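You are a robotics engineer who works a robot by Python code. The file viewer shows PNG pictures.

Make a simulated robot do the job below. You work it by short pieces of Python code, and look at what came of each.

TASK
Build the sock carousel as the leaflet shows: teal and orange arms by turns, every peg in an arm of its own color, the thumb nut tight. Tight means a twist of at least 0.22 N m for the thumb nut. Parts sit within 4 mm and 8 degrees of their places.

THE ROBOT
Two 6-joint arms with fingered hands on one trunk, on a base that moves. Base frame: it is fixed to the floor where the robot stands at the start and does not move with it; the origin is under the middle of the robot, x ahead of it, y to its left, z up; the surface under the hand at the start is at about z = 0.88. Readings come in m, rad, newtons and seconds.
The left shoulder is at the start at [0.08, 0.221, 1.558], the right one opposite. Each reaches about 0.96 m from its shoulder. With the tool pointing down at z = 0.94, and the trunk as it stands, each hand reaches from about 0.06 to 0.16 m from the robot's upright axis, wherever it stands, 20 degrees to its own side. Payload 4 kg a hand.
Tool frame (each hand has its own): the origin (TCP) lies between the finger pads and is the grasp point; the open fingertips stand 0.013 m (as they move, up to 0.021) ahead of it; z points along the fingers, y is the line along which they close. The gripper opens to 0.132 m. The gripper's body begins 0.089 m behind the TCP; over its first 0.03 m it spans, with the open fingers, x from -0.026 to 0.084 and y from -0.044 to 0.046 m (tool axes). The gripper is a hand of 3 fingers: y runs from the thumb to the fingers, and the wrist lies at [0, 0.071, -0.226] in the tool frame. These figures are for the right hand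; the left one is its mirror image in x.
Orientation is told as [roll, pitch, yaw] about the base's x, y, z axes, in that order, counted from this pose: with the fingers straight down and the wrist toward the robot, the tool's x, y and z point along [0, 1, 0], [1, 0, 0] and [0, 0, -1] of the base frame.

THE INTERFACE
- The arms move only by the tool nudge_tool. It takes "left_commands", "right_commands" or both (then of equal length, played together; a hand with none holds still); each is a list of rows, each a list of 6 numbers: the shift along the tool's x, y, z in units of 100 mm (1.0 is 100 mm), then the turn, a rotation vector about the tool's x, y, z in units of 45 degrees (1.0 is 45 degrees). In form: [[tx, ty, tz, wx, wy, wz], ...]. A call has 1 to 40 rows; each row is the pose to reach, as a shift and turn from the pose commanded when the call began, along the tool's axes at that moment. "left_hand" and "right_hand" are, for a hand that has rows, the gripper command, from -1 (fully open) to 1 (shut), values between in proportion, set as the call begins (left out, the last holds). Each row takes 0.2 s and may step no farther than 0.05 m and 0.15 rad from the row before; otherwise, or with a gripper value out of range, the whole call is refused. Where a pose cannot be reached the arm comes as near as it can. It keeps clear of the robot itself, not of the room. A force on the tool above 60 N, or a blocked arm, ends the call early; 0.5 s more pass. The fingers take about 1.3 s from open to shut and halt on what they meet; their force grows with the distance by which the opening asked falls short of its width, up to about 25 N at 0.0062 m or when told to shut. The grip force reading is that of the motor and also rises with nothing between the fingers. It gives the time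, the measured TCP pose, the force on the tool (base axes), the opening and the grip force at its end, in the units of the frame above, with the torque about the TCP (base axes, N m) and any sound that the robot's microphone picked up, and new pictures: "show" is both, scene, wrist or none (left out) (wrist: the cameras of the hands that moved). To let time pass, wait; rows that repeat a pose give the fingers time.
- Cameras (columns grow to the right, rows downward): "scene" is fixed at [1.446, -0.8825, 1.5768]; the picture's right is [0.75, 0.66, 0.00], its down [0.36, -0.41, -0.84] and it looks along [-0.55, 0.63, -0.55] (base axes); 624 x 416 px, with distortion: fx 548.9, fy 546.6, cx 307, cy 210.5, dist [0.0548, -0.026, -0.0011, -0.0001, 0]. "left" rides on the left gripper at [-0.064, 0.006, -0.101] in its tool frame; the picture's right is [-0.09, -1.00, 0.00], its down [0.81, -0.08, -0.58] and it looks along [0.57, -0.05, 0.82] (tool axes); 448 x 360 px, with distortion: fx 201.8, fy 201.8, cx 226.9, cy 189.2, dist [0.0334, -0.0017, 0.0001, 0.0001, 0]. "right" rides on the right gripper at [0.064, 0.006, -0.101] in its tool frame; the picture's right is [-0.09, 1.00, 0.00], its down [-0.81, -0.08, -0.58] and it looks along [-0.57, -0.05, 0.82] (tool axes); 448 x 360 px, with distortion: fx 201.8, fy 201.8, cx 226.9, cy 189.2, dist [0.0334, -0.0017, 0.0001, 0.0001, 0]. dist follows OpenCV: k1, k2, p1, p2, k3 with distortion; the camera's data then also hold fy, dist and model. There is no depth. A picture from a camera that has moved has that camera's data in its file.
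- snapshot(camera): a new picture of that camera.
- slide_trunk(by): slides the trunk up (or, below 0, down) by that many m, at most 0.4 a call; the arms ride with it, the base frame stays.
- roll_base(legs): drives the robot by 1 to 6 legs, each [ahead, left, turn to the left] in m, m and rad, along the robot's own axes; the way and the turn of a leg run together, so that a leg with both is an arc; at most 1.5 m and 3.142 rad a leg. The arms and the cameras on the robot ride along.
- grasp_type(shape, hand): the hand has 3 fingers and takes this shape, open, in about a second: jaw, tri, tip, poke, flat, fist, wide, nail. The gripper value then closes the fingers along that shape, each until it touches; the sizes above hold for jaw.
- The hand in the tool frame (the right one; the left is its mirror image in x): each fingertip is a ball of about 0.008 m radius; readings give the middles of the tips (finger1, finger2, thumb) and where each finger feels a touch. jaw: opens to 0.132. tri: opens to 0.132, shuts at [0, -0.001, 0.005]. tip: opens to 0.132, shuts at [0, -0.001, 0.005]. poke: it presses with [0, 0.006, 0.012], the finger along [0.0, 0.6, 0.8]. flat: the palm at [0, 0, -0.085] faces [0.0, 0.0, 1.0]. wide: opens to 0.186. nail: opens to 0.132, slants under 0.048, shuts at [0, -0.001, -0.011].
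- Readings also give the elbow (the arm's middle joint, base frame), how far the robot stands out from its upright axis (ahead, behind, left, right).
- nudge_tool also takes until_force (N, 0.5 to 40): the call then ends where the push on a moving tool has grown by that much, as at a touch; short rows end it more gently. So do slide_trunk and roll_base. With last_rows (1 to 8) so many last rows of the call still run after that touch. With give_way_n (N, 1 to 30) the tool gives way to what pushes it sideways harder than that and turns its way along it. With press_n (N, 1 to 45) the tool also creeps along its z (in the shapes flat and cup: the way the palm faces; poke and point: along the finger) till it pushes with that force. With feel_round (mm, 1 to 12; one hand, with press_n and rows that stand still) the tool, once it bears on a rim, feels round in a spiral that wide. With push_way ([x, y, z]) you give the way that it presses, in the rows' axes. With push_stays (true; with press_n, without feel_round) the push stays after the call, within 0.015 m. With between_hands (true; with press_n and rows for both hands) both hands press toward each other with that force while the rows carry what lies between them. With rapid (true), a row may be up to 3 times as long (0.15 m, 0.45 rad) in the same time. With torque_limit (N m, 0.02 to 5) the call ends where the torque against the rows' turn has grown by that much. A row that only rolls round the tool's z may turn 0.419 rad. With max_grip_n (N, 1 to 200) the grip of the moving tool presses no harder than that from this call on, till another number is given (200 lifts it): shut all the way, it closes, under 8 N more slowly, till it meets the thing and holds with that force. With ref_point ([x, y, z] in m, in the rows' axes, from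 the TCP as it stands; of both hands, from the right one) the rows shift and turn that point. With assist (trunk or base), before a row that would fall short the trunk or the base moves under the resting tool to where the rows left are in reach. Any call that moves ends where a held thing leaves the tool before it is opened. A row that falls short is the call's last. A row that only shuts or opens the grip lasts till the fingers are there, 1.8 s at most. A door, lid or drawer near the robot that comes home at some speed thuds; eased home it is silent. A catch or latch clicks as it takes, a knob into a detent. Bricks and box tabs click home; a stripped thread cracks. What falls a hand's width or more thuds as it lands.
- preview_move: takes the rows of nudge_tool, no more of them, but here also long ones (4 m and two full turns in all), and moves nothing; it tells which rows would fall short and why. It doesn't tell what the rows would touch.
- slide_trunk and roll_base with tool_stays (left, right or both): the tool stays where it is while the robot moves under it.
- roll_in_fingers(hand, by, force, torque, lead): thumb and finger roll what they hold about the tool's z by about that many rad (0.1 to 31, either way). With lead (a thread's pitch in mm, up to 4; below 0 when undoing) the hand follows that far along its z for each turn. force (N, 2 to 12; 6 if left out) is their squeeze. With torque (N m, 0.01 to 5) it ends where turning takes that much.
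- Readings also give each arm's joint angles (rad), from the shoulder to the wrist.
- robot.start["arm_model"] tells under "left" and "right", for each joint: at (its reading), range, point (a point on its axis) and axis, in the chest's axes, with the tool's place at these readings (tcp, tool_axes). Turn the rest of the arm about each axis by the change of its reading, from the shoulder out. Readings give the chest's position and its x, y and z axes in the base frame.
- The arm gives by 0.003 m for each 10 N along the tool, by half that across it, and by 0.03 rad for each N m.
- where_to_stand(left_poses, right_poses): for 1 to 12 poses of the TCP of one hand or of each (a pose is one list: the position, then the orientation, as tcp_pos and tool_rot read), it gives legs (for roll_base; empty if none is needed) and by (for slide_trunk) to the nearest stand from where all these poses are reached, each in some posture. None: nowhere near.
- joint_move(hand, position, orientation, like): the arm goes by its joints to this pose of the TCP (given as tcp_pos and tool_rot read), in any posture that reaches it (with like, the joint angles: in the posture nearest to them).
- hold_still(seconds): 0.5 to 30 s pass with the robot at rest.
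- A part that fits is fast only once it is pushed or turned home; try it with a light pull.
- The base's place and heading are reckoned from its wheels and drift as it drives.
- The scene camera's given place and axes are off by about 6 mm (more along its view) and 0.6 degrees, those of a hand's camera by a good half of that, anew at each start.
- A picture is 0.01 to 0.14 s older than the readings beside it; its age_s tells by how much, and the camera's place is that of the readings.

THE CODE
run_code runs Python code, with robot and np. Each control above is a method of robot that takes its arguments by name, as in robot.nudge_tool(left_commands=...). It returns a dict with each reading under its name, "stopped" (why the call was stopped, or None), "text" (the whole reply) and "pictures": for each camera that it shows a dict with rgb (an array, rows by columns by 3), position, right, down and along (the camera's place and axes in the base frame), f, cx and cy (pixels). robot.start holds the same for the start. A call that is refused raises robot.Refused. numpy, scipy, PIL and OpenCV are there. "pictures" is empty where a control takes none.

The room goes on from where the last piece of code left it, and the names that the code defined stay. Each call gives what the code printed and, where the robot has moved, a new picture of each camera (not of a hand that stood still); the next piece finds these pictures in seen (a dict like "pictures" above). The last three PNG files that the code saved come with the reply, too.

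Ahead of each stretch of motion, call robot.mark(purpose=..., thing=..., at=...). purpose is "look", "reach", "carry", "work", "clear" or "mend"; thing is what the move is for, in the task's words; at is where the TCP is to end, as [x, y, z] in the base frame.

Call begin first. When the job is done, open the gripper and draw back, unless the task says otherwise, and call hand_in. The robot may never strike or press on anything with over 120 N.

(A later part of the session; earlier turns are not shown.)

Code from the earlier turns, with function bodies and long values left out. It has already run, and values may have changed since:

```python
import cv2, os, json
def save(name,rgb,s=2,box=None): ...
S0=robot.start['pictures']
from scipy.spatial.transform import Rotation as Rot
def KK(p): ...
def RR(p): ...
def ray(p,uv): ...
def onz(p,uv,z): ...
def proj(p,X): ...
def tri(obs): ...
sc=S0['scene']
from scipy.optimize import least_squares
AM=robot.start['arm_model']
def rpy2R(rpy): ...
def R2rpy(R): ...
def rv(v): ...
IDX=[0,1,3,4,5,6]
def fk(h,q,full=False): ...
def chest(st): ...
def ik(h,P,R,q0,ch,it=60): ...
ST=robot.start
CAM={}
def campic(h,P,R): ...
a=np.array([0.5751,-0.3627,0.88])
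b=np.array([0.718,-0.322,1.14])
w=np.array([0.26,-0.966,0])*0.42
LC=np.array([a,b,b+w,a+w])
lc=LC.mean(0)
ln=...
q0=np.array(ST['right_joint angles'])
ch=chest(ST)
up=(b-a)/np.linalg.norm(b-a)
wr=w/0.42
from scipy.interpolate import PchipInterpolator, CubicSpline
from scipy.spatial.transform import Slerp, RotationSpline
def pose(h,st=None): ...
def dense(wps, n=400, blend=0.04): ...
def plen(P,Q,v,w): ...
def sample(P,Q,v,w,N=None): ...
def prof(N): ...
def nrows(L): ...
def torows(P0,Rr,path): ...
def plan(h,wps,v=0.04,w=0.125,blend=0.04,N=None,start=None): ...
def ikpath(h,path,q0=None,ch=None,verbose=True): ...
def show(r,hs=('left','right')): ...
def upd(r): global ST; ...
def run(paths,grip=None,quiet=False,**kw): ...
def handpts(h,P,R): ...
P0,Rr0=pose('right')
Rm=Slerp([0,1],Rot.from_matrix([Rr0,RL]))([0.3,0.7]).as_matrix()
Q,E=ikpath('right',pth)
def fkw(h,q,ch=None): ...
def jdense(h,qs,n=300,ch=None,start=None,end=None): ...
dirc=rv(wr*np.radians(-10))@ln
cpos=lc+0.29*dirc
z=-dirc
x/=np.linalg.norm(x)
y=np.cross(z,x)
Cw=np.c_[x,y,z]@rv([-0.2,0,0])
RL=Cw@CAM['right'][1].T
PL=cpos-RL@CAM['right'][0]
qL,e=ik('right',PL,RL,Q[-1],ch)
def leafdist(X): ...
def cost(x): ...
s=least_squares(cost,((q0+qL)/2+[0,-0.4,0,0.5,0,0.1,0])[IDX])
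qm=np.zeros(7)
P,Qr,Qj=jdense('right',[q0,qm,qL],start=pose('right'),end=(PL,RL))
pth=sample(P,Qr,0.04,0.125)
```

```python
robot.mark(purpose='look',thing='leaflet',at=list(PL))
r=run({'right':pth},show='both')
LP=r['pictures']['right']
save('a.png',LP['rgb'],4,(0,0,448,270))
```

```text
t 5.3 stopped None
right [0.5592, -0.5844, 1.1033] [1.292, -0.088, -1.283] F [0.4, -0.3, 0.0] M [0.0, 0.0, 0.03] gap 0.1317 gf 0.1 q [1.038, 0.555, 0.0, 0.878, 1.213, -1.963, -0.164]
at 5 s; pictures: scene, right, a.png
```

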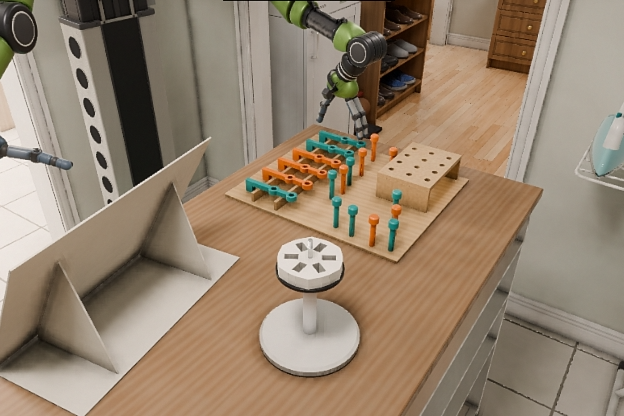

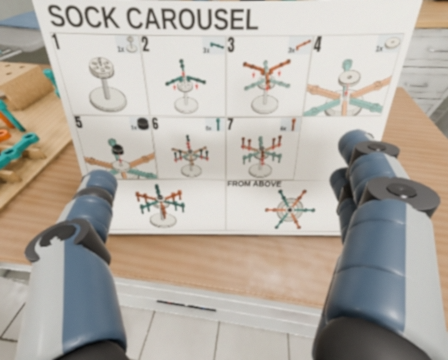

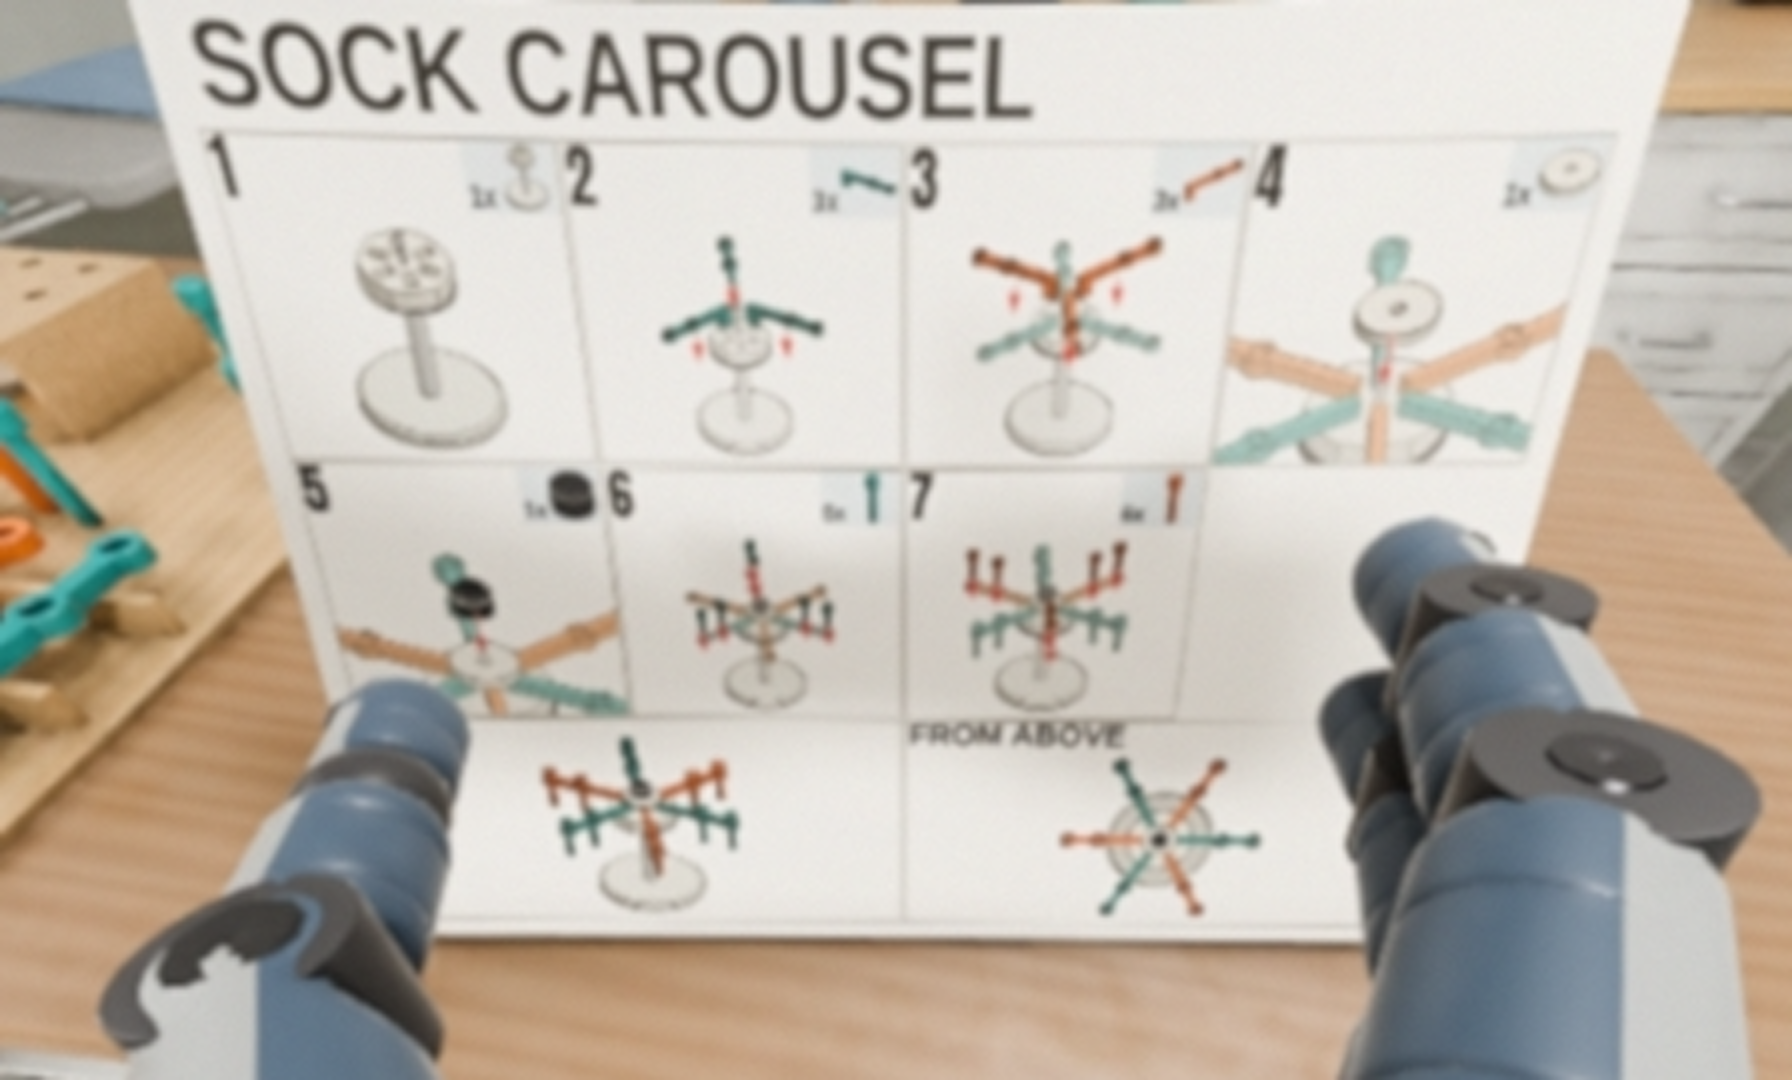

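```python
def snap(cam,n=1):
    ims=[]
    for i in range(n):
        r=robot.snapshot(camera=cam);p=r['pictures'][cam];ims.append(p['rgb'].astype(np.float32))
    p=dict(p);p['rgb']=np.clip(np.mean(ims,0)+0.5,0,255).astype(np.uint8);return p
LP=snap('right',4);sc1=snap('scene',4)
print(robot.snapshot(camera='scene')['text'][:600])
save('a.png',LP['rgb'],8,(0,50,100,220))
im=LP['rgb'].astype(np.float32);im=np.clip(im+1.5*(im-cv2.GaussianBlur(im,(0,0),1.2)),0,255).astype(np.uint8)
save('b.png',im,7,(60,110,330,240))
save('c.png',sc1['rgb'],8,(220,120,400,220))
```

```text
taken
at 5 s; pictures: a.png, b.png, c.png
```

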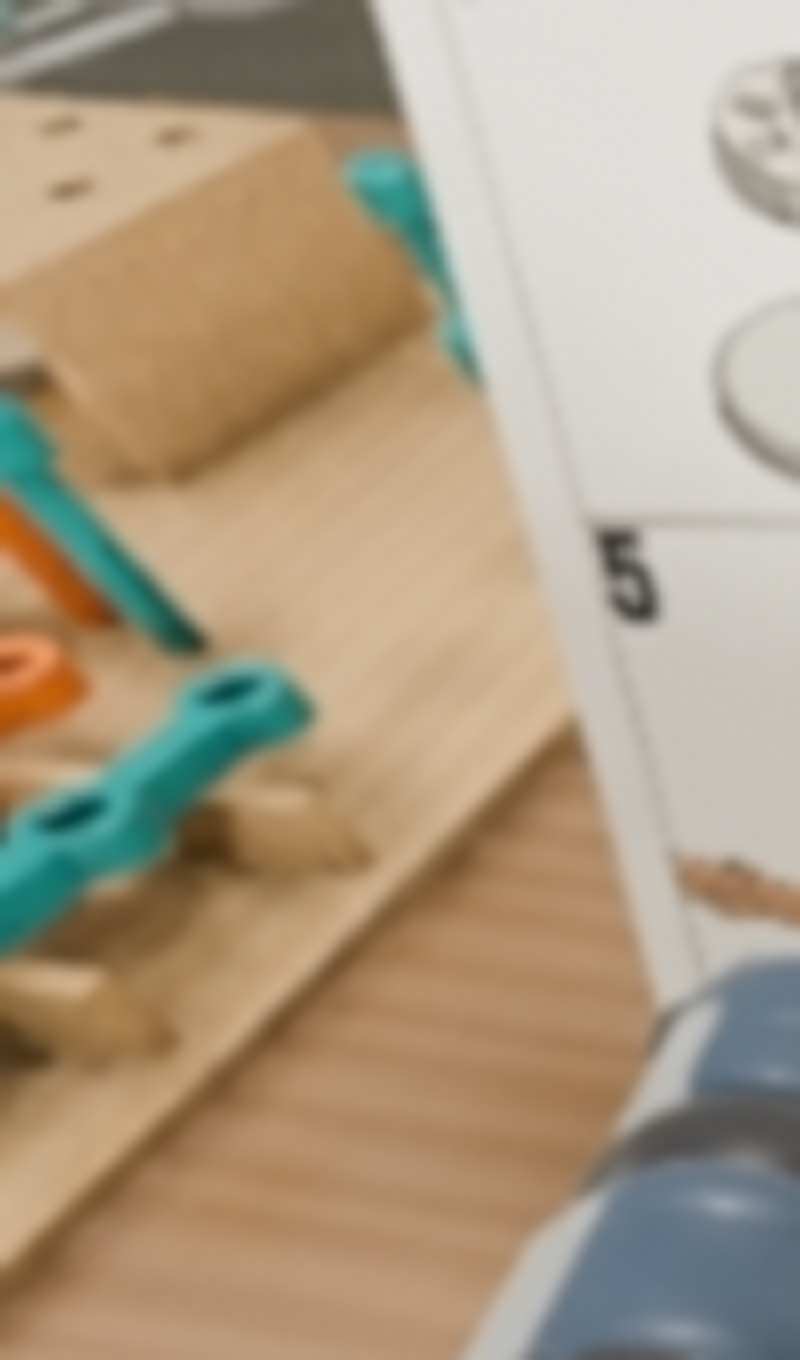

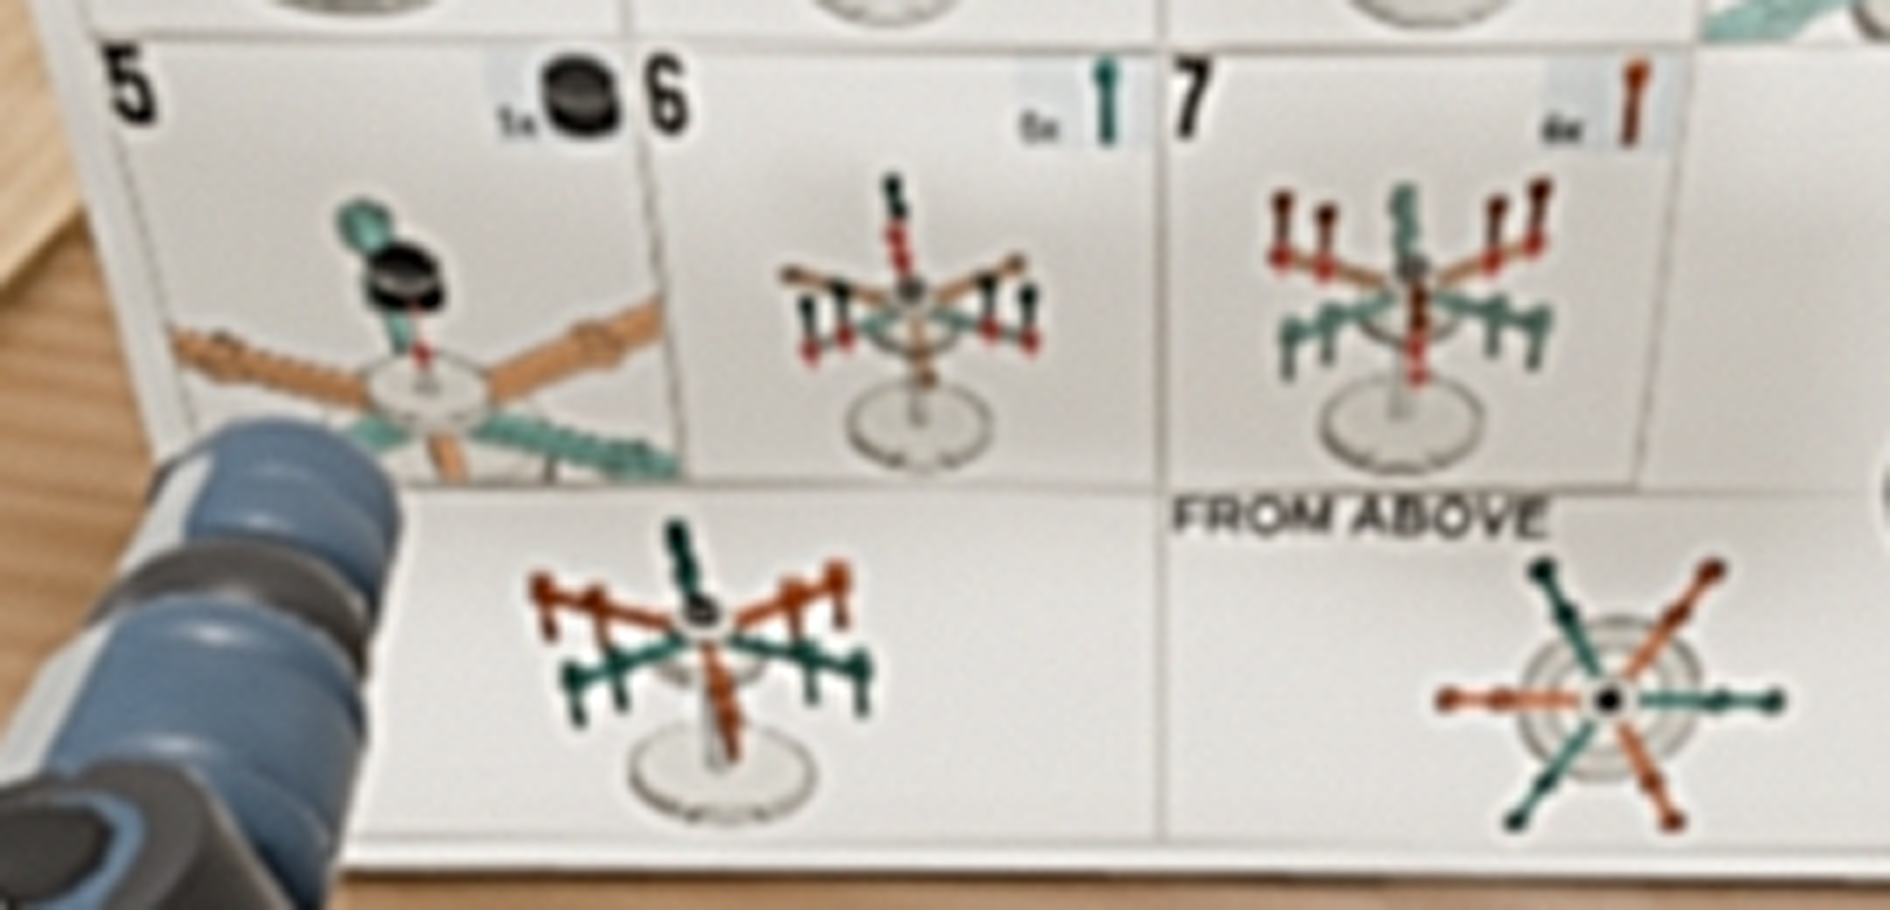

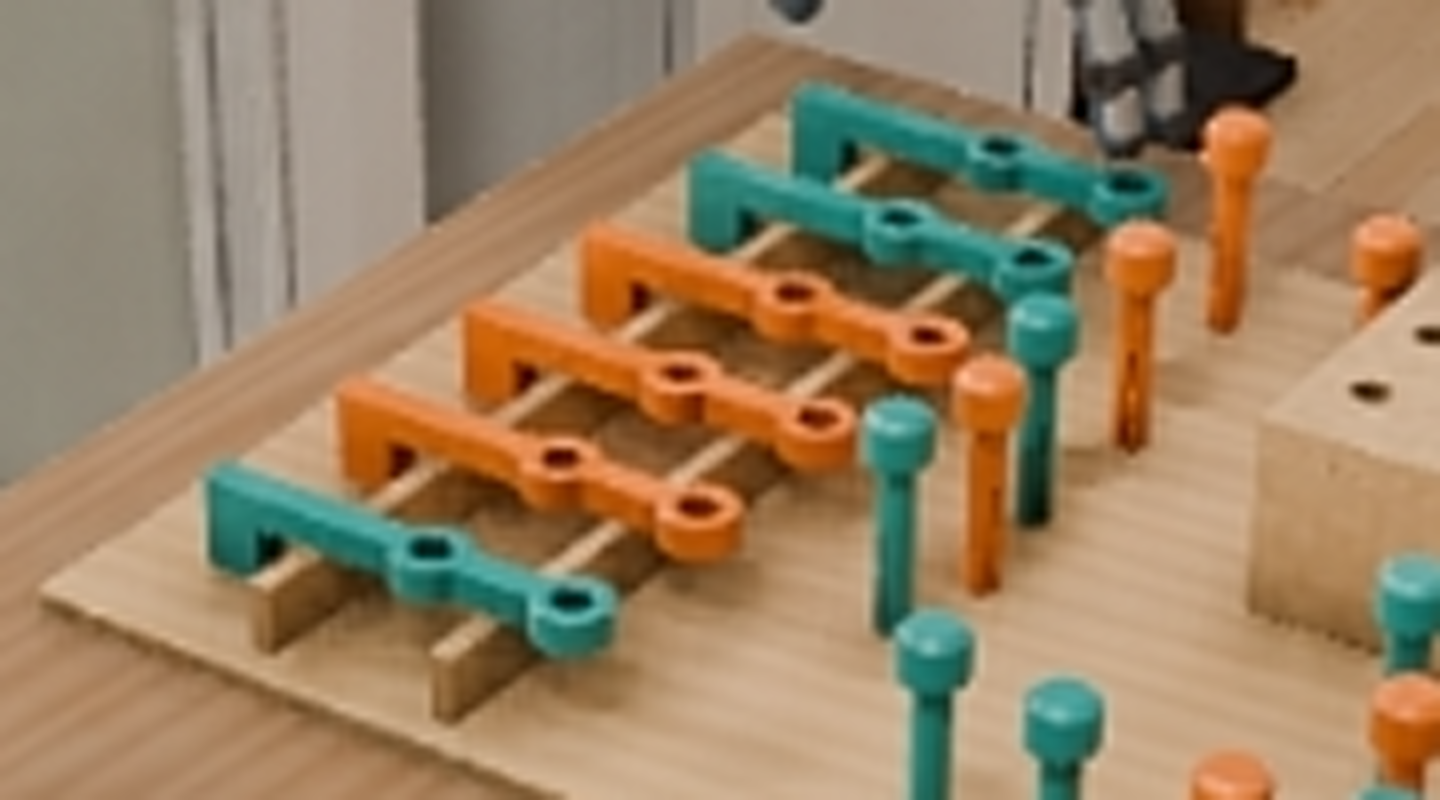

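```python
sc=sc1
ZT=0.884
print('white',[onz(LP,(3,94),z) for z in(0.885,0.892,0.9,0.92)])
# rack
def vert(p,uv_bot,uv_top,z0=ZT):
    B=onz(p,uv_bot,z0);o,d=ray(p,uv_top);t=((B-o)[:2]@d[:2])/(d[:2]@d[:2]);return B,o+t*d
def f8(x,y,x0=340,y0=125,s=8):return (x0+(x+.5)/s-.5,y0+(y+.5)/s-.5)
print('rack near',vert(sc,f8(290,570),f8(303,380)),vert(sc,f8(692,700),f8(720,512)))
print('rack top',[onz(sc,f8(*u),0.945) for u in[(303,380),(720,512),(972,243),(585,135)]])
print('rack LP',onz(LP,f8(170,480,0,50),ZT),onz(LP,f8(435,320,0,50),ZT))
def f5(x,y):return f8(x,y,220,110,5)
pegpx={'t1':((556,440),(561,312)),'o1':((613,415),(618,286)),'t2':((647,373),(652,248)),'o2':((707,325),(714,201)),'o3':((765,252),(774,130)),'t3':((579,582),(584,447)),'t4':((657,627),(665,490)),'o5':((760,677),(770,535)),'t5':((853,700),(868,557))}
for k,(b_,t_) in pegpx.items():print(k,vert(sc,f5(*b_),f5(*t_)))
for k,t_ in {'o4':(867,197),'t6':(885,411),'o6':(882,487)}.items():print(k,onz(sc,f5(*t_),0.962))
L0=S0['left']
def f3(x,y):return f8(x,y,0,0,3)
def g8(x,y):return f8(x,y,220,120,8)
print('arm6 inner hole',tri([(sc,g8(1000,149)),(L0,f3(527,368))]))
print('arm6 outer hole',tri([(sc,g8(1130,184)),(L0,f3(281,367))]))
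print('arm6 corner',tri([(sc,g8(792,97)),(L0,f3(927,324))]))
print('arm1 outer',tri([(sc,g8(573,600)),(LP,f8(229,690,0,50))]),'inner',tri([(sc,g8(433,549)),(LP,f8(72,813,0,50))]))
def h6(x,y):return f8(x,y,240,220,6)
print('post',vert(sc,h6(417,665),h6(423,218),0.895),vert(sc,h6(417,665),h6(423,118),0.895)[1])
```

```text
white [array([0.9036, 0.1998, 0.885 ]), array([0.8941, 0.1816, 0.892 ]), array([0.8832, 0.1608, 0.9   ]), array([0.856 , 0.1089, 0.92  ])]
rack near (array([0.8295, 0.0651, 0.884 ]), array([0.8289, 0.0647, 0.9492])) (array([0.9567, 0.0828, 0.884 ]), array([0.9568, 0.0829, 0.9468]))
rack top [array([0.8247, 0.071 , 0.945 ]), array([0.9554, 0.0856, 0.945 ]), array([0.9291, 0.2772, 0.945 ]), array([0.7989, 0.2637, 0.945 ])]
rack LP [0.8502 0.0828 0.884 ] [0.9722 0.088  0.884 ]
t1 (array([ 0.7538, -0.0124,  0.884 ]), array([ 0.7543, -0.012 ,  0.954 ]))
o1 (array([0.76  , 0.0236, 0.884 ]), array([0.7598, 0.0234, 0.9552]))
t2 (array([0.7477, 0.0661, 0.884 ]), array([0.7472, 0.0658, 0.954 ]))
o2 (array([0.741 , 0.1246, 0.884 ]), array([0.7407, 0.1243, 0.9547]))
o3 (array([0.7168, 0.2086, 0.884 ]), array([0.7166, 0.2085, 0.9556]))
t3 (array([ 0.8367, -0.0975,  0.884 ]), array([ 0.8368, -0.0974,  0.9545]))
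t4 (array([ 0.8832, -0.1017,  0.884 ]), array([ 0.8834, -0.1016,  0.9546]))
o5 (array([ 0.9375, -0.1016,  0.884 ]), array([ 0.937, -0.102,  0.956]))
t5 (array([ 0.9756, -0.0891,  0.884 ]), array([ 0.9756, -0.0891,  0.9561]))
o4 [0.8027 0.1654 0.962 ]
t6 [0.9228 0.0013 0.962 ]
o6 [ 0.9556 -0.0501  0.962 ]
arm6 inner hole (array([0.6329, 0.1924, 0.9276]), [array([ 0.2, -0.1]), array([ 0.6, -0.7])])
arm6 outer hole (array([0.6805, 0.1989, 0.9266]), [array([-0.4,  0.3]), array([-1.5,  1.9])])
arm6 corner (array([0.558 , 0.1766, 0.9281]), [array([1.1, 0.3]), array([ 6.3, -2.7])])
arm1 outer (array([ 0.721 , -0.1145,  0.9274]), [array([ 0.1, -0.4]), array([0.6, 0.3])]) inner (array([ 0.6721, -0.1208,  0.9277]), [array([ 0.1, -0.4]), array([0.7, 0.3])])
post (array([ 1.0079, -0.3807,  0.895 ]), array([ 1.0088, -0.3799,  1.0552])) [ 1.0087 -0.3799  1.087 ]
at 5 s; pictures: none, as the robot has not moved
```

```python
TH=np.radians(7.2);U=np.array([np.cos(TH),np.sin(TH),0]);V=np.array([-np.sin(TH),np.cos(TH),0]);Z=np.array([0,0,1.])
def uv_(X):X=np.array(X);return np.array([X@U,X@V,X[2]]).round(4)
def W(u,v,z):return u*U+v*V+z*Z
print('table edge LP',[uv_(onz(LP,p,0.88)) for p in[(5,263),(200,292),(310,309)]])
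print('cab foot LP',[uv_(onz(LP,p,0.0)) for p in[(135,308),(200,314),(300,326)]])
print('wall L0',[uv_(onz(L0,p,0.0)) for p in[(176,213),(147,325),(330,210),(400,203),(440,200),(300,335)]])
print('scene wall',[uv_(onz(sc,p,0.0)) for p in[(195,195),(212,186),(510,315),(620,357),(100,238),(378,128)]])
print(uv_(onz(sc,(543,189.5),.88)),uv_(onz(sc,(316,124),.88)))
print(ST['stands out'])
for z in(1.05,1.055):
  sl=[onz(sc,h6(*p),z) for p in[(535,227),(483,165),(372,161),(307,218),(356,283),(475,287)]];c=np.mean(sl,0)
  print(c,uv_(c),[(round(np.linalg.norm(s-c),4),round(np.degrees(np.arctan2(*(s-c)[[1,0]])),1)) for s in sl])
HUB=c
def TD(yaw):return rpy2R([0,0,yaw])
for h in('left','right'):
    print(robot.where_to_stand(**{h+'_poses':[[1.05,-0.40,1.07,0,0,2.7],[0.6,0.18,0.925,0,0,1.7]]})['text'])
save('a.png',LP['rgb'],3); save('b.png',sc['rgb'],4,(40,0,330,240))
```

```text
table edge LP [array([ 0.4678, -0.3152,  0.88  ]), array([ 0.4642, -0.6139,  0.88  ]), array([ 0.4648, -0.7646,  0.88  ])]
cab foot LP [array([ 0.5234, -0.1715,  0.    ]), array([ 0.54  , -0.5054,  0.    ]), array([ 0.5597, -0.9979,  0.    ])]
wall L0 [array([0.9999, 0.9985, 0.    ]), array([1.6275, 2.6951, 0.    ]), array([-0.0462,  1.0047,  0.    ]), array([-0.4752,  0.9564,  0.    ]), array([-0.707 ,  0.9384,  0.    ]), array([-0.1864,  3.0349,  0.    ])]
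scene wall [array([-0.6172,  0.7111,  0.    ]), array([-0.6066,  0.835 ,  0.    ]), array([ 1.0833,  0.7501, -0.    ]), array([1.4784, 0.759 , 0.    ]), array([-0.7144,  0.164 ,  0.    ]), array([-0.2023,  2.0412, -0.    ])]
[1.1497 0.2193 0.88  ] [0.4801 0.2324 0.88  ]
[0.726, 0.29, 0.29, 0.764]
[ 1.0054 -0.3766  1.05  ] [ 0.9502 -0.4996  1.05  ] [(np.float64(0.0293), np.float64(37.7)), (np.float64(0.0296), np.float64(97.7)), (np.float64(0.0294), np.float64(157.6)), (np.float64(0.0296), np.float64(-142.2)), (np.float64(0.0297), np.float64(-82.4)), (np.float64(0.0295), np.float64(-21.6))]
[ 1.0095 -0.3814  1.055 ] [ 0.9538 -0.5049  1.055 ] [(np.float64(0.029), np.float64(37.7)), (np.float64(0.0293), np.float64(97.7)), (np.float64(0.0291), np.float64(157.6)), (np.float64(0.0293), np.float64(-142.2)), (np.float64(0.0294), np.float64(-82.4)), (np.float64(0.0292), np.float64(-21.6))]
legs: None
by: None
legs: None
by: None
at 5 s; pictures: scene, a.png, b.png
```

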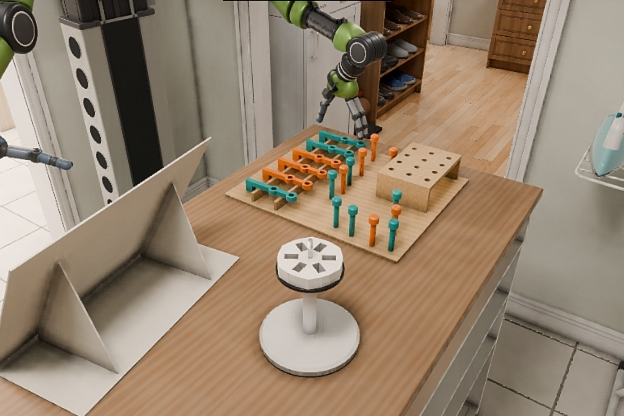

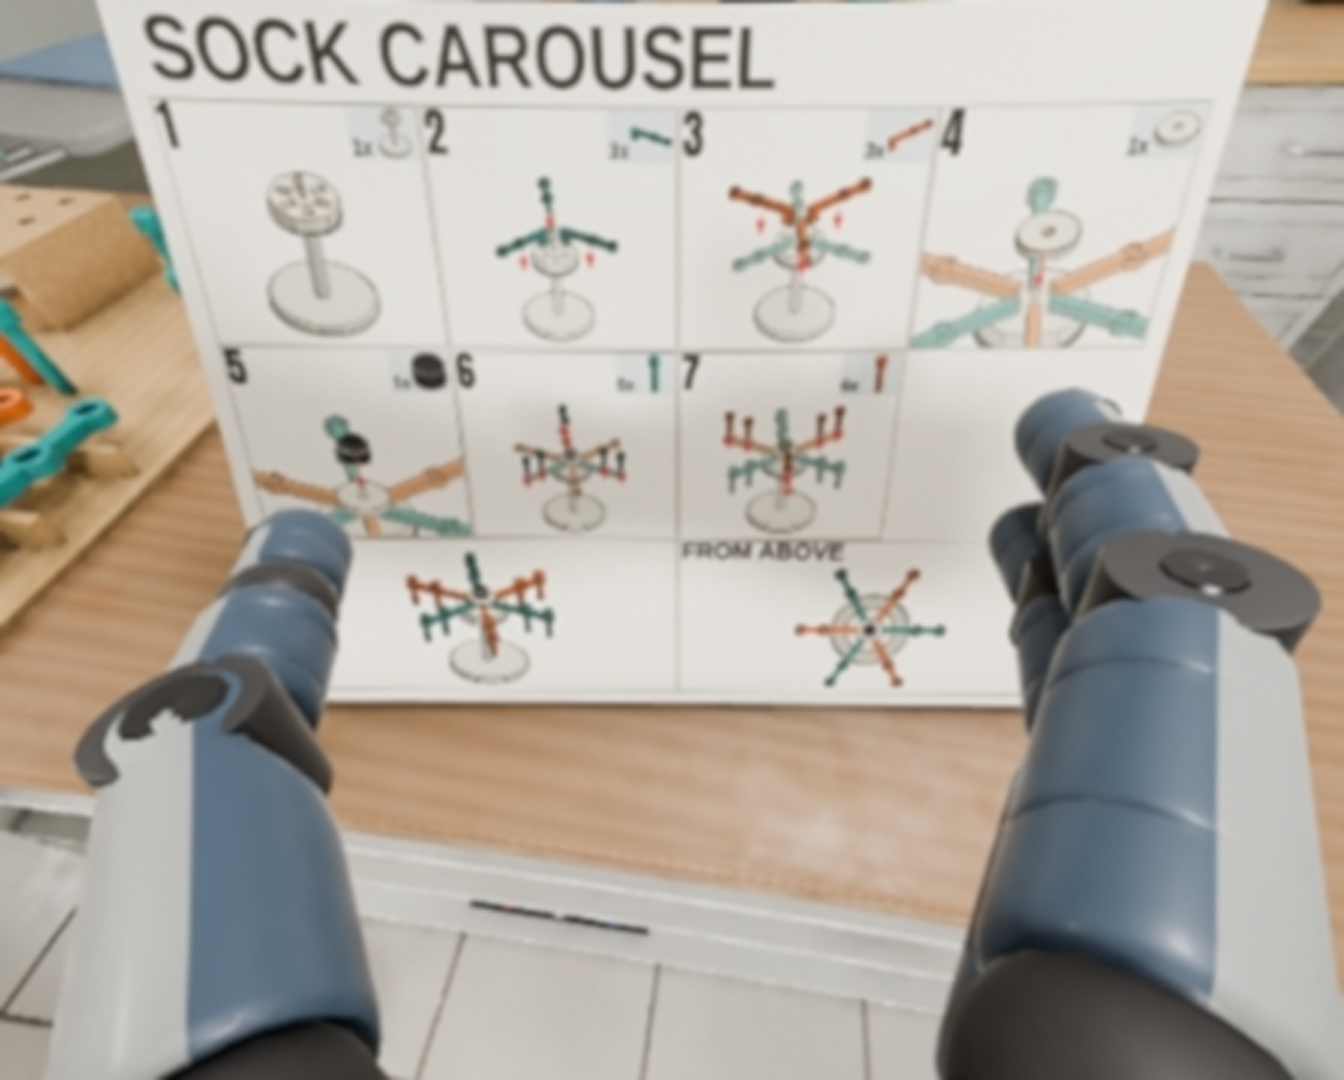

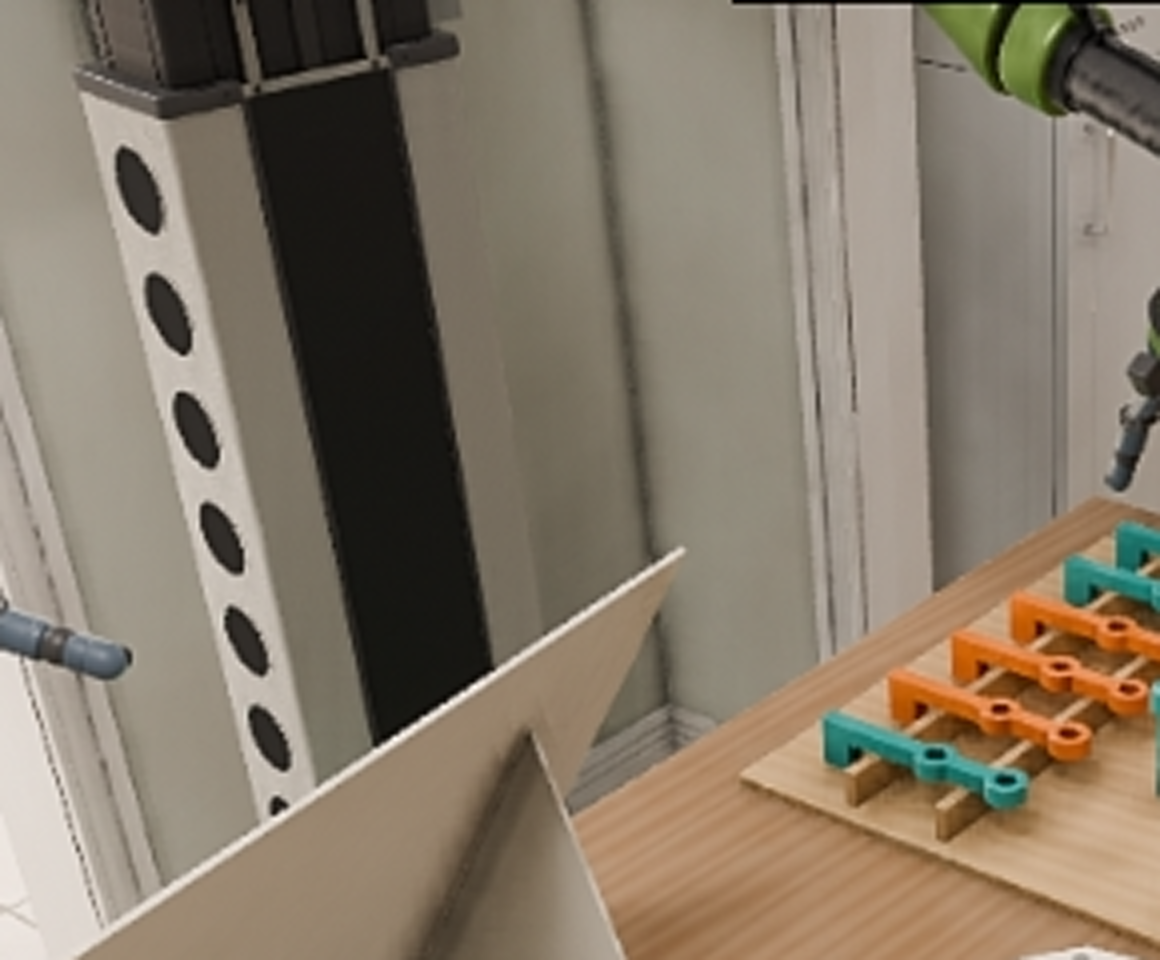

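```python
import math
def Rz(a):c,s=math.cos(a),math.sin(a);return np.array([[c,-s,0],[s,c,0],[0,0,1.]])
def Ry(a):c,s=math.cos(a),math.sin(a);return np.array([[c,0,s],[0,1,0],[-s,0,c]])
def Rx(a):c,s=math.cos(a),math.sin(a);return np.array([[1.,0,0],[0,c,-s],[0,s,c]])
m=AM['right'];pt=np.array(m['point']);AT=np.array(m['at']);RG=np.array(m['range'])
SH=pt[1];e1=pt[3]-pt[1];e2=pt[5]-pt[3];L1=np.linalg.norm(e1);L2=np.linalg.norm(e2)
a1=math.atan2(e1[2],e1[0]);a2=math.atan2(e2[2],e2[0]);af=math.atan2(m['axis'][4][2],m['axis'][4][0])
T0=np.array(m['tool_axes']).T;uu,_,vv=np.linalg.svd(T0);T0=uu@vv
WT=T0.T@(pt[5]-np.array(m['tcp']));print(WT)
FT=(Ry(-af)@Ry(-AT[5])).T@T0
def aik(P,R,ch):
    cp,cR=ch;Rc=cR.T@R;w=cR.T@(P-cp)+Rc@WT;d=w-SH
    az=math.atan2(d[1],d[0]);rr=math.hypot(d[0],d[1]);D=math.hypot(rr,d[2])
    if D>L1+L2-1e-4:return [],D
    b=math.acos((D*D-L1*L1-L2*L2)/(2*L1*L2));p1=math.atan2(d[2],rr)-math.atan2(L2*math.sin(b),L1+L2*math.cos(b))
    q2=AT[1]+p1-a1;q3=AT[3]+b-(a2-a1)
    Rf=Rz(az)@Ry(-(af+(p1+b-a2)));M=Rf.T@Rc@FT.T
    sols=[]
    for sg in(1,-1):
        be=sg*math.acos(max(-1,min(1,M[0,0])));sb=math.sin(be) or 1e-9
        al=math.atan2(M[1,0]/sb,-M[2,0]/sb);ga=math.atan2(M[0,1]/sb,M[0,2]/sb)
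        sols.append(np.array([-az,q2,0,q3,al,-be,ga]))
    return sols,D
def margin(q):return min(min(q[i]-RG[i,0],RG[i,1]-q[i]) for i in IDX)
print(aik(*fkw('right',qL),chest(ST)),qL)
def stand(ur,vr,phi,zc):return W(ur,vr,zc)+Rz(TH+phi)@np.array([0.005,0,0]),Rz(TH+phi)
def armpts(q,ch):
    P,T,pts,_=fk('right',q,True);cp,cR=ch;pts=pts@cR.T+cp
    t=np.linspace(0,1,7)[:,None];return np.r_[pts[1]+t*(pts[3]-pts[1]),pts[3]+t*(pts[5]-pts[3])]
def score(P,R,ch):
    sols,D=aik(P,R,ch)
    if not sols:return (0.70-D)*5,None
    q=max(sols,key=lambda q:min(margin(q),abs(q[5])-0.1))
    ap=armpts(q,ch)
    return min(margin(q),abs(q[5])-0.1,(0.715-D)*5,(leafdist(ap)-0.075)*5,(ap[:,2].min()-1.04)*5),q
HUB=np.array([1.0088,-0.3803,1.055]);SA=np.radians(37.7+60*np.arange(6))
def rad(a):return np.array([math.cos(a),math.sin(a),0])
ARMV=np.linspace(-0.204,0.111,6)
PEG={'t1':(0.754,-0.012),'o1':(0.76,0.0235),'t2':(0.7475,0.066),'o2':(0.741,0.1245),'o3':(0.7167,0.2085),'t3':(0.8367,-0.0975),'t4':(0.8833,-0.1017),'o5':(0.9372,-0.102),'t5':(0.9756,-0.0891)}
for k,t_ in {'o4':(867,197),'t6':(885,411),'o6':(882,487)}.items():PEG[k]=tuple(onz(sc,f5(*t_),0.955)[:2])
print({k:uv_([*p,0])[:2] for k,p in PEG.items()})
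def evalstand(ur,vr,phi,zc,verbose=False):
    ch=stand(ur,vr,phi,zc);o={}
    for i,v in enumerate(ARMV):
        o['pick%d'%i]=[round(score(W(0.615,v,0.92),TD(TH+s*np.pi/2),ch)[0],2) for s in(1,-1)]
    for i,a in enumerate(SA):
        o['slot%d'%i]=[round(min(score(HUB+0.05*rad(a)+Z*dz,TD(a+s*np.pi/2),ch)[0] for dz in(0.005,0.06)),2) for s in(1,-1)]
    ys=np.radians(np.arange(0,360,30))
    for k in('o3','o4','t5','t6'):o[k]=[round(max(score(np.array([*PEG[k],0.95]),TD(y),ch)[0] for y in ys),2)]
    o['nut']=[round(max(score(np.array([0.78,0.22,0.895]),TD(y),ch)[0] for y in ys),2)]
    for i,a in enumerate(SA):o['hole%d'%i]=[round(max(min(score(HUB+0.139*rad(a)+Z*dz,TD(y),ch)[0] for dz in(0.02,0.1)) for y in ys),2)]
    if verbose:print(o)
    return min(max(v) for v in o.values()),min(o,key=lambda k:max(o[k]))
import time;t0=time.time();res=[]
for ph in(0,30,45,60,70,80,90):
    p=np.radians(ph);ur=0.425-(0.22*(abs(np.cos(p))+abs(np.sin(p)))+0.07)
    for vs in(-0.42,-0.35,-0.28):
        for zc in(1.36,1.44):
            vr=vs-(0.08*np.sin(p)-0.221*np.cos(p));res.append((*evalstand(ur,vr,p,zc),ph,round(ur,3),round(vr,3),vs,zc))
for r_ in sorted(res,reverse=True)[:16]:print(r_)
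print(time.time()-t0)
```

```text
[ 0.      0.0707 -0.2256]
([array([ 1.0281,  0.5806,  0.    ,  0.826 ,  1.2057, -1.9486, -0.1834]), array([ 1.0281,  0.5806,  0.    ,  0.826 , -1.9359,  1.9486,  2.9582])], 0.6872978146688127) [ 1.03    0.5823  0.      0.8261  1.2022 -1.9499 -0.1838]
{'t1': array([ 0.7466, -0.1064]), 'o1': array([ 0.757 , -0.0719]), 't2': array([ 0.7499, -0.0282]), 'o2': array([0.7508, 0.0306]), 'o3': array([0.7372, 0.117 ]), 't3': array([ 0.8179, -0.2016]), 't4': array([ 0.8636, -0.2116]), 'o5': array([ 0.917 , -0.2187]), 't5': array([ 0.9567, -0.2107]), 'o4': array([0.8114, 0.0762]), 't6': array([ 0.911 , -0.1037]), 'o6': array([ 0.9374, -0.1594])}
(np.float64(-0.1), 'slot3', 80, np.float64(0.1), np.float64(-0.39), -0.35, 1.44)
(np.float64(-0.11), 'slot3', 80, np.float64(0.1), np.float64(-0.46), -0.42, 1.44)
(np.float64(-0.14), 'slot3', 90, np.float64(0.135), np.float64(-0.43), -0.35, 1.44)
(np.float64(-0.16), 'slot3', 90, np.float64(0.135), np.float64(-0.5), -0.42, 1.44)
(np.float64(-0.18), 'slot4', 90, np.float64(0.135), np.float64(-0.36), -0.28, 1.44)
(-0.18, 'nut', 70, np.float64(0.073), np.float64(-0.42), -0.42, 1.44)
(-0.21, 'hole5', 80, np.float64(0.1), np.float64(-0.32), -0.28, 1.44)
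(-0.21, 'hole5', 70, np.float64(0.073), np.float64(-0.35), -0.35, 1.44)
(-0.25, 'nut', 60, np.float64(0.054), np.float64(-0.379), -0.42, 1.44)
(np.float64(-0.26), 'pick0', 60, np.float64(0.054), np.float64(-0.379), -0.42, 1.36)
(np.float64(-0.27), 'pick0', 70, np.float64(0.073), np.float64(-0.42), -0.42, 1.36)
(np.float64(-0.28), 'pick2', 90, np.float64(0.135), np.float64(-0.36), -0.28, 1.36)
(np.float64(-0.28), 'pick0', 80, np.float64(0.1), np.float64(-0.32), -0.28, 1.36)
(np.float64(-0.28), 'pick0', 80, np.float64(0.1), np.float64(-0.39), -0.35, 1.36)
(np.float64(-0.28), 'pick0', 80, np.float64(0.1), np.float64(-0.46), -0.42, 1.36)
(np.float64(-0.28), 'pick0', 70, np.float64(0.073), np.float64(-0.28), -0.28, 1.36)
3.4757630825042725
at 5 s; pictures: none, as the robot has not moved
```

```python
def ev(ur,vr,ph,zc):
    print('---',ur,vr,ph,zc);ch=stand(ur,vr,np.radians(ph),zc)
    o=[]
    for i,v in enumerate(ARMV):o.append([float(round(score(W(0.615,v,0.92),TD(TH+s*np.pi/2),ch)[0],2)) for s in(1,-1)])
    print('pick',o);o=[]
    for i,a in enumerate(SA):o.append([float(round(min(score(HUB+0.05*rad(a)+Z*dz,TD(a+s*np.pi/2),ch)[0] for dz in(0.005,0.06)),2)) for s in(1,-1)])
    print('slot',o);ys=np.radians(np.arange(0,360,30))
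    print('pegs',{k:float(round(max(score(np.array([*PEG[k],0.95]),TD(y),ch)[0] for y in ys),2)) for k in PEG},'nut',round(max(score(np.array([0.78,0.22,0.895]),TD(y),ch)[0] for y in ys),2))
    print('holes',[float(round(max(min(score(HUB+0.139*rad(a)+Z*dz,TD(y),ch)[0] for dz in(0.02,0.1)) for y in ys),2)) for a in SA])
for zc in(1.44,1.5,1.56):
    ev(0.135,-0.42,90,zc)
for zc in(1.44,1.5):
    ev(0.10,-0.38,80,zc)
ev(0.135,-0.15,0,1.4)
```

```text
--- 0.135 -0.42 90 1.44
pick [[-0.26, 0.15], [-0.33, 0.13], [-0.37, 0.12], [-0.38, 0.12], [-0.35, 0.15], [-0.27, 0.22]]
slot [[-0.02, -0.17], [-0.13, -0.54], [-0.1, -0.22], [-0.47, -0.14], [-0.38, -0.09], [0.03, -0.09]]
pegs {'t1': 0.19, 'o1': 0.24, 't2': 0.26, 'o2': 0.35, 'o3': 0.47, 't3': 0.21, 't4': 0.27, 'o5': 0.38, 't5': 0.43, 'o4': 0.45, 't6': 0.42, 'o6': 0.43} nut 0.28
holes [0.19, 0.1, 0.0, -0.06, -0.07, 0.02]
--- 0.135 -0.42 90 1.5
pick [[-0.12, 0.36], [-0.19, 0.44], [-0.23, 0.42], [-0.23, 0.42], [-0.19, 0.45], [-0.09, 0.51]]
slot [[0.17, -0.18], [0.03, -0.4], [-0.07, -0.13], [-0.37, 0.02], [-0.18, -0.09], [-0.03, -0.09]]
pegs {'t1': 0.45, 'o1': 0.48, 't2': 0.5, 'o2': 0.59, 'o3': 0.45, 't3': 0.49, 't4': 0.52, 'o5': 0.46, 't5': 0.31, 'o4': 0.32, 't6': 0.41, 'o6': 0.4} nut 0.12
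holes [0.11, 0.2, 0.14, -0.03, -0.07, -0.01]
--- 0.135 -0.42 90 1.56
pick [[0.02, 0.36], [-0.04, 0.53], [-0.07, 0.53], [-0.06, 0.53], [-0.01, 0.53], [-0.0, 0.48]]
slot [[0.17, -0.28], [0.07, -0.21], [-0.07, -0.02], [-0.24, 0.06], [-0.27, -0.09], [-0.2, -0.09]]
pegs {'t1': 0.67, 'o1': 0.68, 't2': 0.6, 'o2': 0.46, 'o3': 0.28, 't3': 0.62, 't4': 0.49, 'o5': 0.36, 't5': 0.22, 'o4': 0.21, 't6': 0.25, 'o6': 0.24} nut -0.03
holes [0.02, 0.33, 0.23, -0.03, -0.07, -0.17]
--- 0.1 -0.38 80 1.44
pick [[-0.23, 0.13], [-0.3, 0.12], [-0.34, 0.12], [-0.34, 0.13], [-0.31, 0.17], [-0.23, 0.24]]
slot [[0.07, -0.22], [-0.08, -0.41], [-0.05, -0.18], [-0.4, -0.09], [-0.21, -0.02], [-0.14, 0.09]]
pegs {'t1': 0.22, 'o1': 0.27, 't2': 0.28, 'o2': 0.36, 'o3': 0.45, 't3': 0.24, 't4': 0.32, 'o5': 0.45, 't5': 0.32, 'o4': 0.36, 't6': 0.45, 'o6': 0.36} nut 0.21
holes [0.07, 0.15, 0.02, 0.02, 0.12, -0.11]
--- 0.1 -0.38 80 1.5
pick [[-0.09, 0.36], [-0.16, 0.42], [-0.2, 0.42], [-0.2, 0.43], [-0.15, 0.46], [-0.04, 0.53]]
slot [[0.23, -0.3], [0.05, -0.21], [0.12, -0.09], [-0.29, 0.07], [-0.28, 0.1], [-0.22, 0.02]]
pegs {'t1': 0.48, 'o1': 0.51, 't2': 0.54, 'o2': 0.56, 'o3': 0.39, 't3': 0.52, 't4': 0.55, 'o5': 0.36, 't5': 0.28, 'o4': 0.3, 't6': 0.31, 'o6': 0.3} nut 0.07
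holes [-0.0, 0.25, 0.15, 0.12, 0.09, -0.18]
--- 0.135 -0.15 0 1.4
pick [[-0.2, -0.03], [-0.24, -0.01], [-0.25, 0.03], [-0.23, 0.09], [-0.15, 0.18], [-0.14, 0.32]]
slot [[-0.28, -0.71], [-0.01, -0.61], [0.12, -0.2], [-0.36, 0.15], [-0.69, 0.06], [-0.65, -0.44]]
pegs {'t1': 0.31, 'o1': 0.4, 't2': 0.4, 'o2': 0.27, 'o3': 0.14, 't3': 0.38, 't4': 0.29, 'o5': 0.12, 't5': -0.13, 'o4': 0.01, 't6': -0.03, 'o6': -0.02} nut -0.25
holes [-0.48, 0.17, 0.11, 0.18, -0.13, -0.59]
at 5 s; pictures: none, as the robot has not moved
```

```python
def det(P,R,ch,tag=''):
    sols,D=aik(P,R,ch)
    if not sols:print(tag,'far',round(D,3));return
    q=max(sols,key=margin);ap=armpts(q,ch)
    print(tag,'D %.3f'%D,'q',q[IDX].round(2),'mg %.2f'%margin(q),'leaf %.3f'%leafdist(ap),'elbow',uv_(ap[7]).round(2))
def dets(ur,vr,ph,zc):
    print('---',ur,vr,ph,zc);ch=stand(ur,vr,np.radians(ph),zc);print('shoulder',uv_(ch[0]+ch[1]@SH))
    for i in(0,3,5):
        for s in(1,-1):det(W(0.615,ARMV[i],0.92),TD(TH+s*np.pi/2),ch,'pick%d %d'%(i,s))
    for i,a in enumerate(SA):
        for s in(1,-1):det(HUB+0.05*rad(a)+Z*0.005,TD(a+s*np.pi/2),ch,'slot%d %d'%(i,s))
dets(0.10,-0.38,80,1.5)
dets(0.135,-0.46,90,1.52)
```

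```text
--- 0.1 -0.38 80 1.5
shoulder [ 0.3312 -0.3401  1.5004]
pick0 1 D 0.499 q [ 0.77 -0.08  1.83 -0.65 -2.1  -1.18] mg -0.09 leaf 0.248 elbow [ 0.34 -0.34  1.12]
pick0 -1 D 0.459 q [ 1.17 -0.24  1.98  0.68 -1.55  1.85] mg 0.45 leaf 0.147 elbow [ 0.28 -0.35  1.13]
pick3 1 D 0.603 q [ 0.45  0.28  1.38 -0.48 -2.2  -0.8 ] mg -0.20 leaf 0.301 elbow [ 0.41 -0.22  1.15]
pick3 -1 D 0.521 q [ 0.67 -0.    1.74  0.52 -1.27  2.27] mg 0.73 leaf 0.265 elbow [ 0.36 -0.31  1.13]
pick5 1 D 0.692 q [ 0.32  0.66  0.78 -0.35 -2.05 -0.56] mg -0.04 leaf 0.376 elbow [ 0.46 -0.11  1.23]
pick5 -1 D 0.593 q [ 0.47  0.25  1.42  0.44 -1.13  2.42] mg 0.58 leaf 0.296 elbow [ 0.41 -0.24  1.15]
slot0 1 D 0.669 q [ 1.52  0.78  0.97 -0.55 -1.32 -2.21] mg 0.35 leaf 0.129 elbow [ 0.62 -0.37  1.26]
slot0 -1 far 0.76
slot1 1 D 0.602 q [ 1.6   0.55  1.38  0.14 -1.25  2.93] mg 0.07 leaf 0.090 elbow [ 0.55 -0.39  1.2 ]
slot1 -1 far 0.733
slot2 1 D 0.618 q [ 1.75  0.6   1.3   0.7  -1.72  1.9 ] mg 0.12 leaf 0.098 elbow [ 0.56 -0.42  1.21]
slot2 -1 D 0.654 q [ 1.52  0.72  1.08 -0.71 -2.   -1.42] mg 0.01 leaf 0.116 elbow [ 0.6  -0.37  1.24]
slot3 1 D 0.697 q [ 1.78  0.91  0.72  0.49 -2.17  0.82] mg -0.16 leaf 0.159 elbow [ 0.63 -0.46  1.3 ]
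slot3 -1 D 0.598 q [ 1.63  0.54  1.4  -0.49 -1.43 -2.39] mg 0.24 leaf 0.089 elbow [ 0.55 -0.39  1.2 ]
slot4 1 far 0.756
slot4 -1 D 0.630 q [ 1.77  0.63  1.23  0.26 -1.22  2.75] mg 0.10 leaf 0.104 elbow [ 0.57 -0.43  1.22]
slot5 1 far 0.743
slot5 -1 D 0.712 q [ 1.77  1.    0.54  0.7  -1.46  1.66] mg 0.09 leaf 0.186 elbow [ 0.64 -0.46  1.33]
--- 0.135 -0.46 90 1.52
shoulder [ 0.3558 -0.3806  1.5204]
pick0 1 D 0.518 q [ 0.81 -0.07  1.75 -0.58 -2.13 -1.01] mg -0.12 leaf 0.230 elbow [ 0.37 -0.37  1.14]
pick0 -1 D 0.468 q [ 1.18 -0.27  1.94  0.65 -1.41  1.94] mg 0.60 leaf 0.147 elbow [ 0.3  -0.4   1.15]
pick3 1 D 0.631 q [ 0.54  0.35  1.22 -0.41 -2.16 -0.66] mg -0.15 leaf 0.284 elbow [ 0.44 -0.24  1.18]
pick3 -1 D 0.543 q [ 0.72  0.02  1.65  0.48 -1.16  2.34] mg 0.66 leaf 0.244 elbow [ 0.39 -0.34  1.15]
pick5 1 far 0.724
pick5 -1 D 0.620 q [ 0.55  0.31  1.28  0.41 -1.01  2.48] mg 0.53 leaf 0.278 elbow [ 0.43 -0.25  1.18]
slot0 1 D 0.650 q [ 1.63  0.67  1.11 -0.57 -1.38 -2.17] mg 0.24 leaf 0.118 elbow [ 0.62 -0.4   1.25]
slot0 -1 far 0.733
slot1 1 D 0.581 q [ 1.71  0.45  1.48  0.1  -1.24  3.  ] mg 0.01 leaf 0.090 elbow [ 0.55 -0.41  1.2 ]
slot1 -1 D 0.711 q [ 1.68  0.97  0.54 -0.09 -2.21 -0.15] mg -0.20 leaf 0.203 elbow [ 0.69 -0.42  1.34]
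slot2 1 D 0.592 q [ 1.87  0.48  1.43  0.69 -1.7   1.95] mg -0.00 leaf 0.095 elbow [ 0.55 -0.44  1.21]
slot2 -1 D 0.635 q [ 1.63  0.62  1.2  -0.71 -2.05 -1.38] mg -0.04 leaf 0.108 elbow [ 0.6  -0.4   1.24]
slot3 1 D 0.669 q [ 1.91  0.74  0.98  0.54 -2.22  0.92] mg -0.21 leaf 0.134 elbow [ 0.62 -0.47  1.27]
slot3 -1 D 0.576 q [ 1.74  0.43  1.5  -0.52 -1.46 -2.34] mg 0.13 leaf 0.089 elbow [ 0.55 -0.41  1.2 ]
slot4 1 far 0.729
slot4 -1 D 0.603 q [ 1.89  0.51  1.37  0.22 -1.23  2.81] mg -0.02 leaf 0.099 elbow [ 0.56 -0.45  1.21]
slot5 1 D 0.721 q [ 1.7   1.1   0.29 -0.64 -1.67 -1.16] mg 0.17 leaf 0.244 elbow [ 0.7  -0.42  1.38]
slot5 -1 D 0.683 q [ 1.9   0.8   0.87  0.69 -1.53  1.78] mg -0.04 leaf 0.149 elbow [ 0.64 -0.48  1.29]
at 5 s; pictures: none, as the robot has not moved
```

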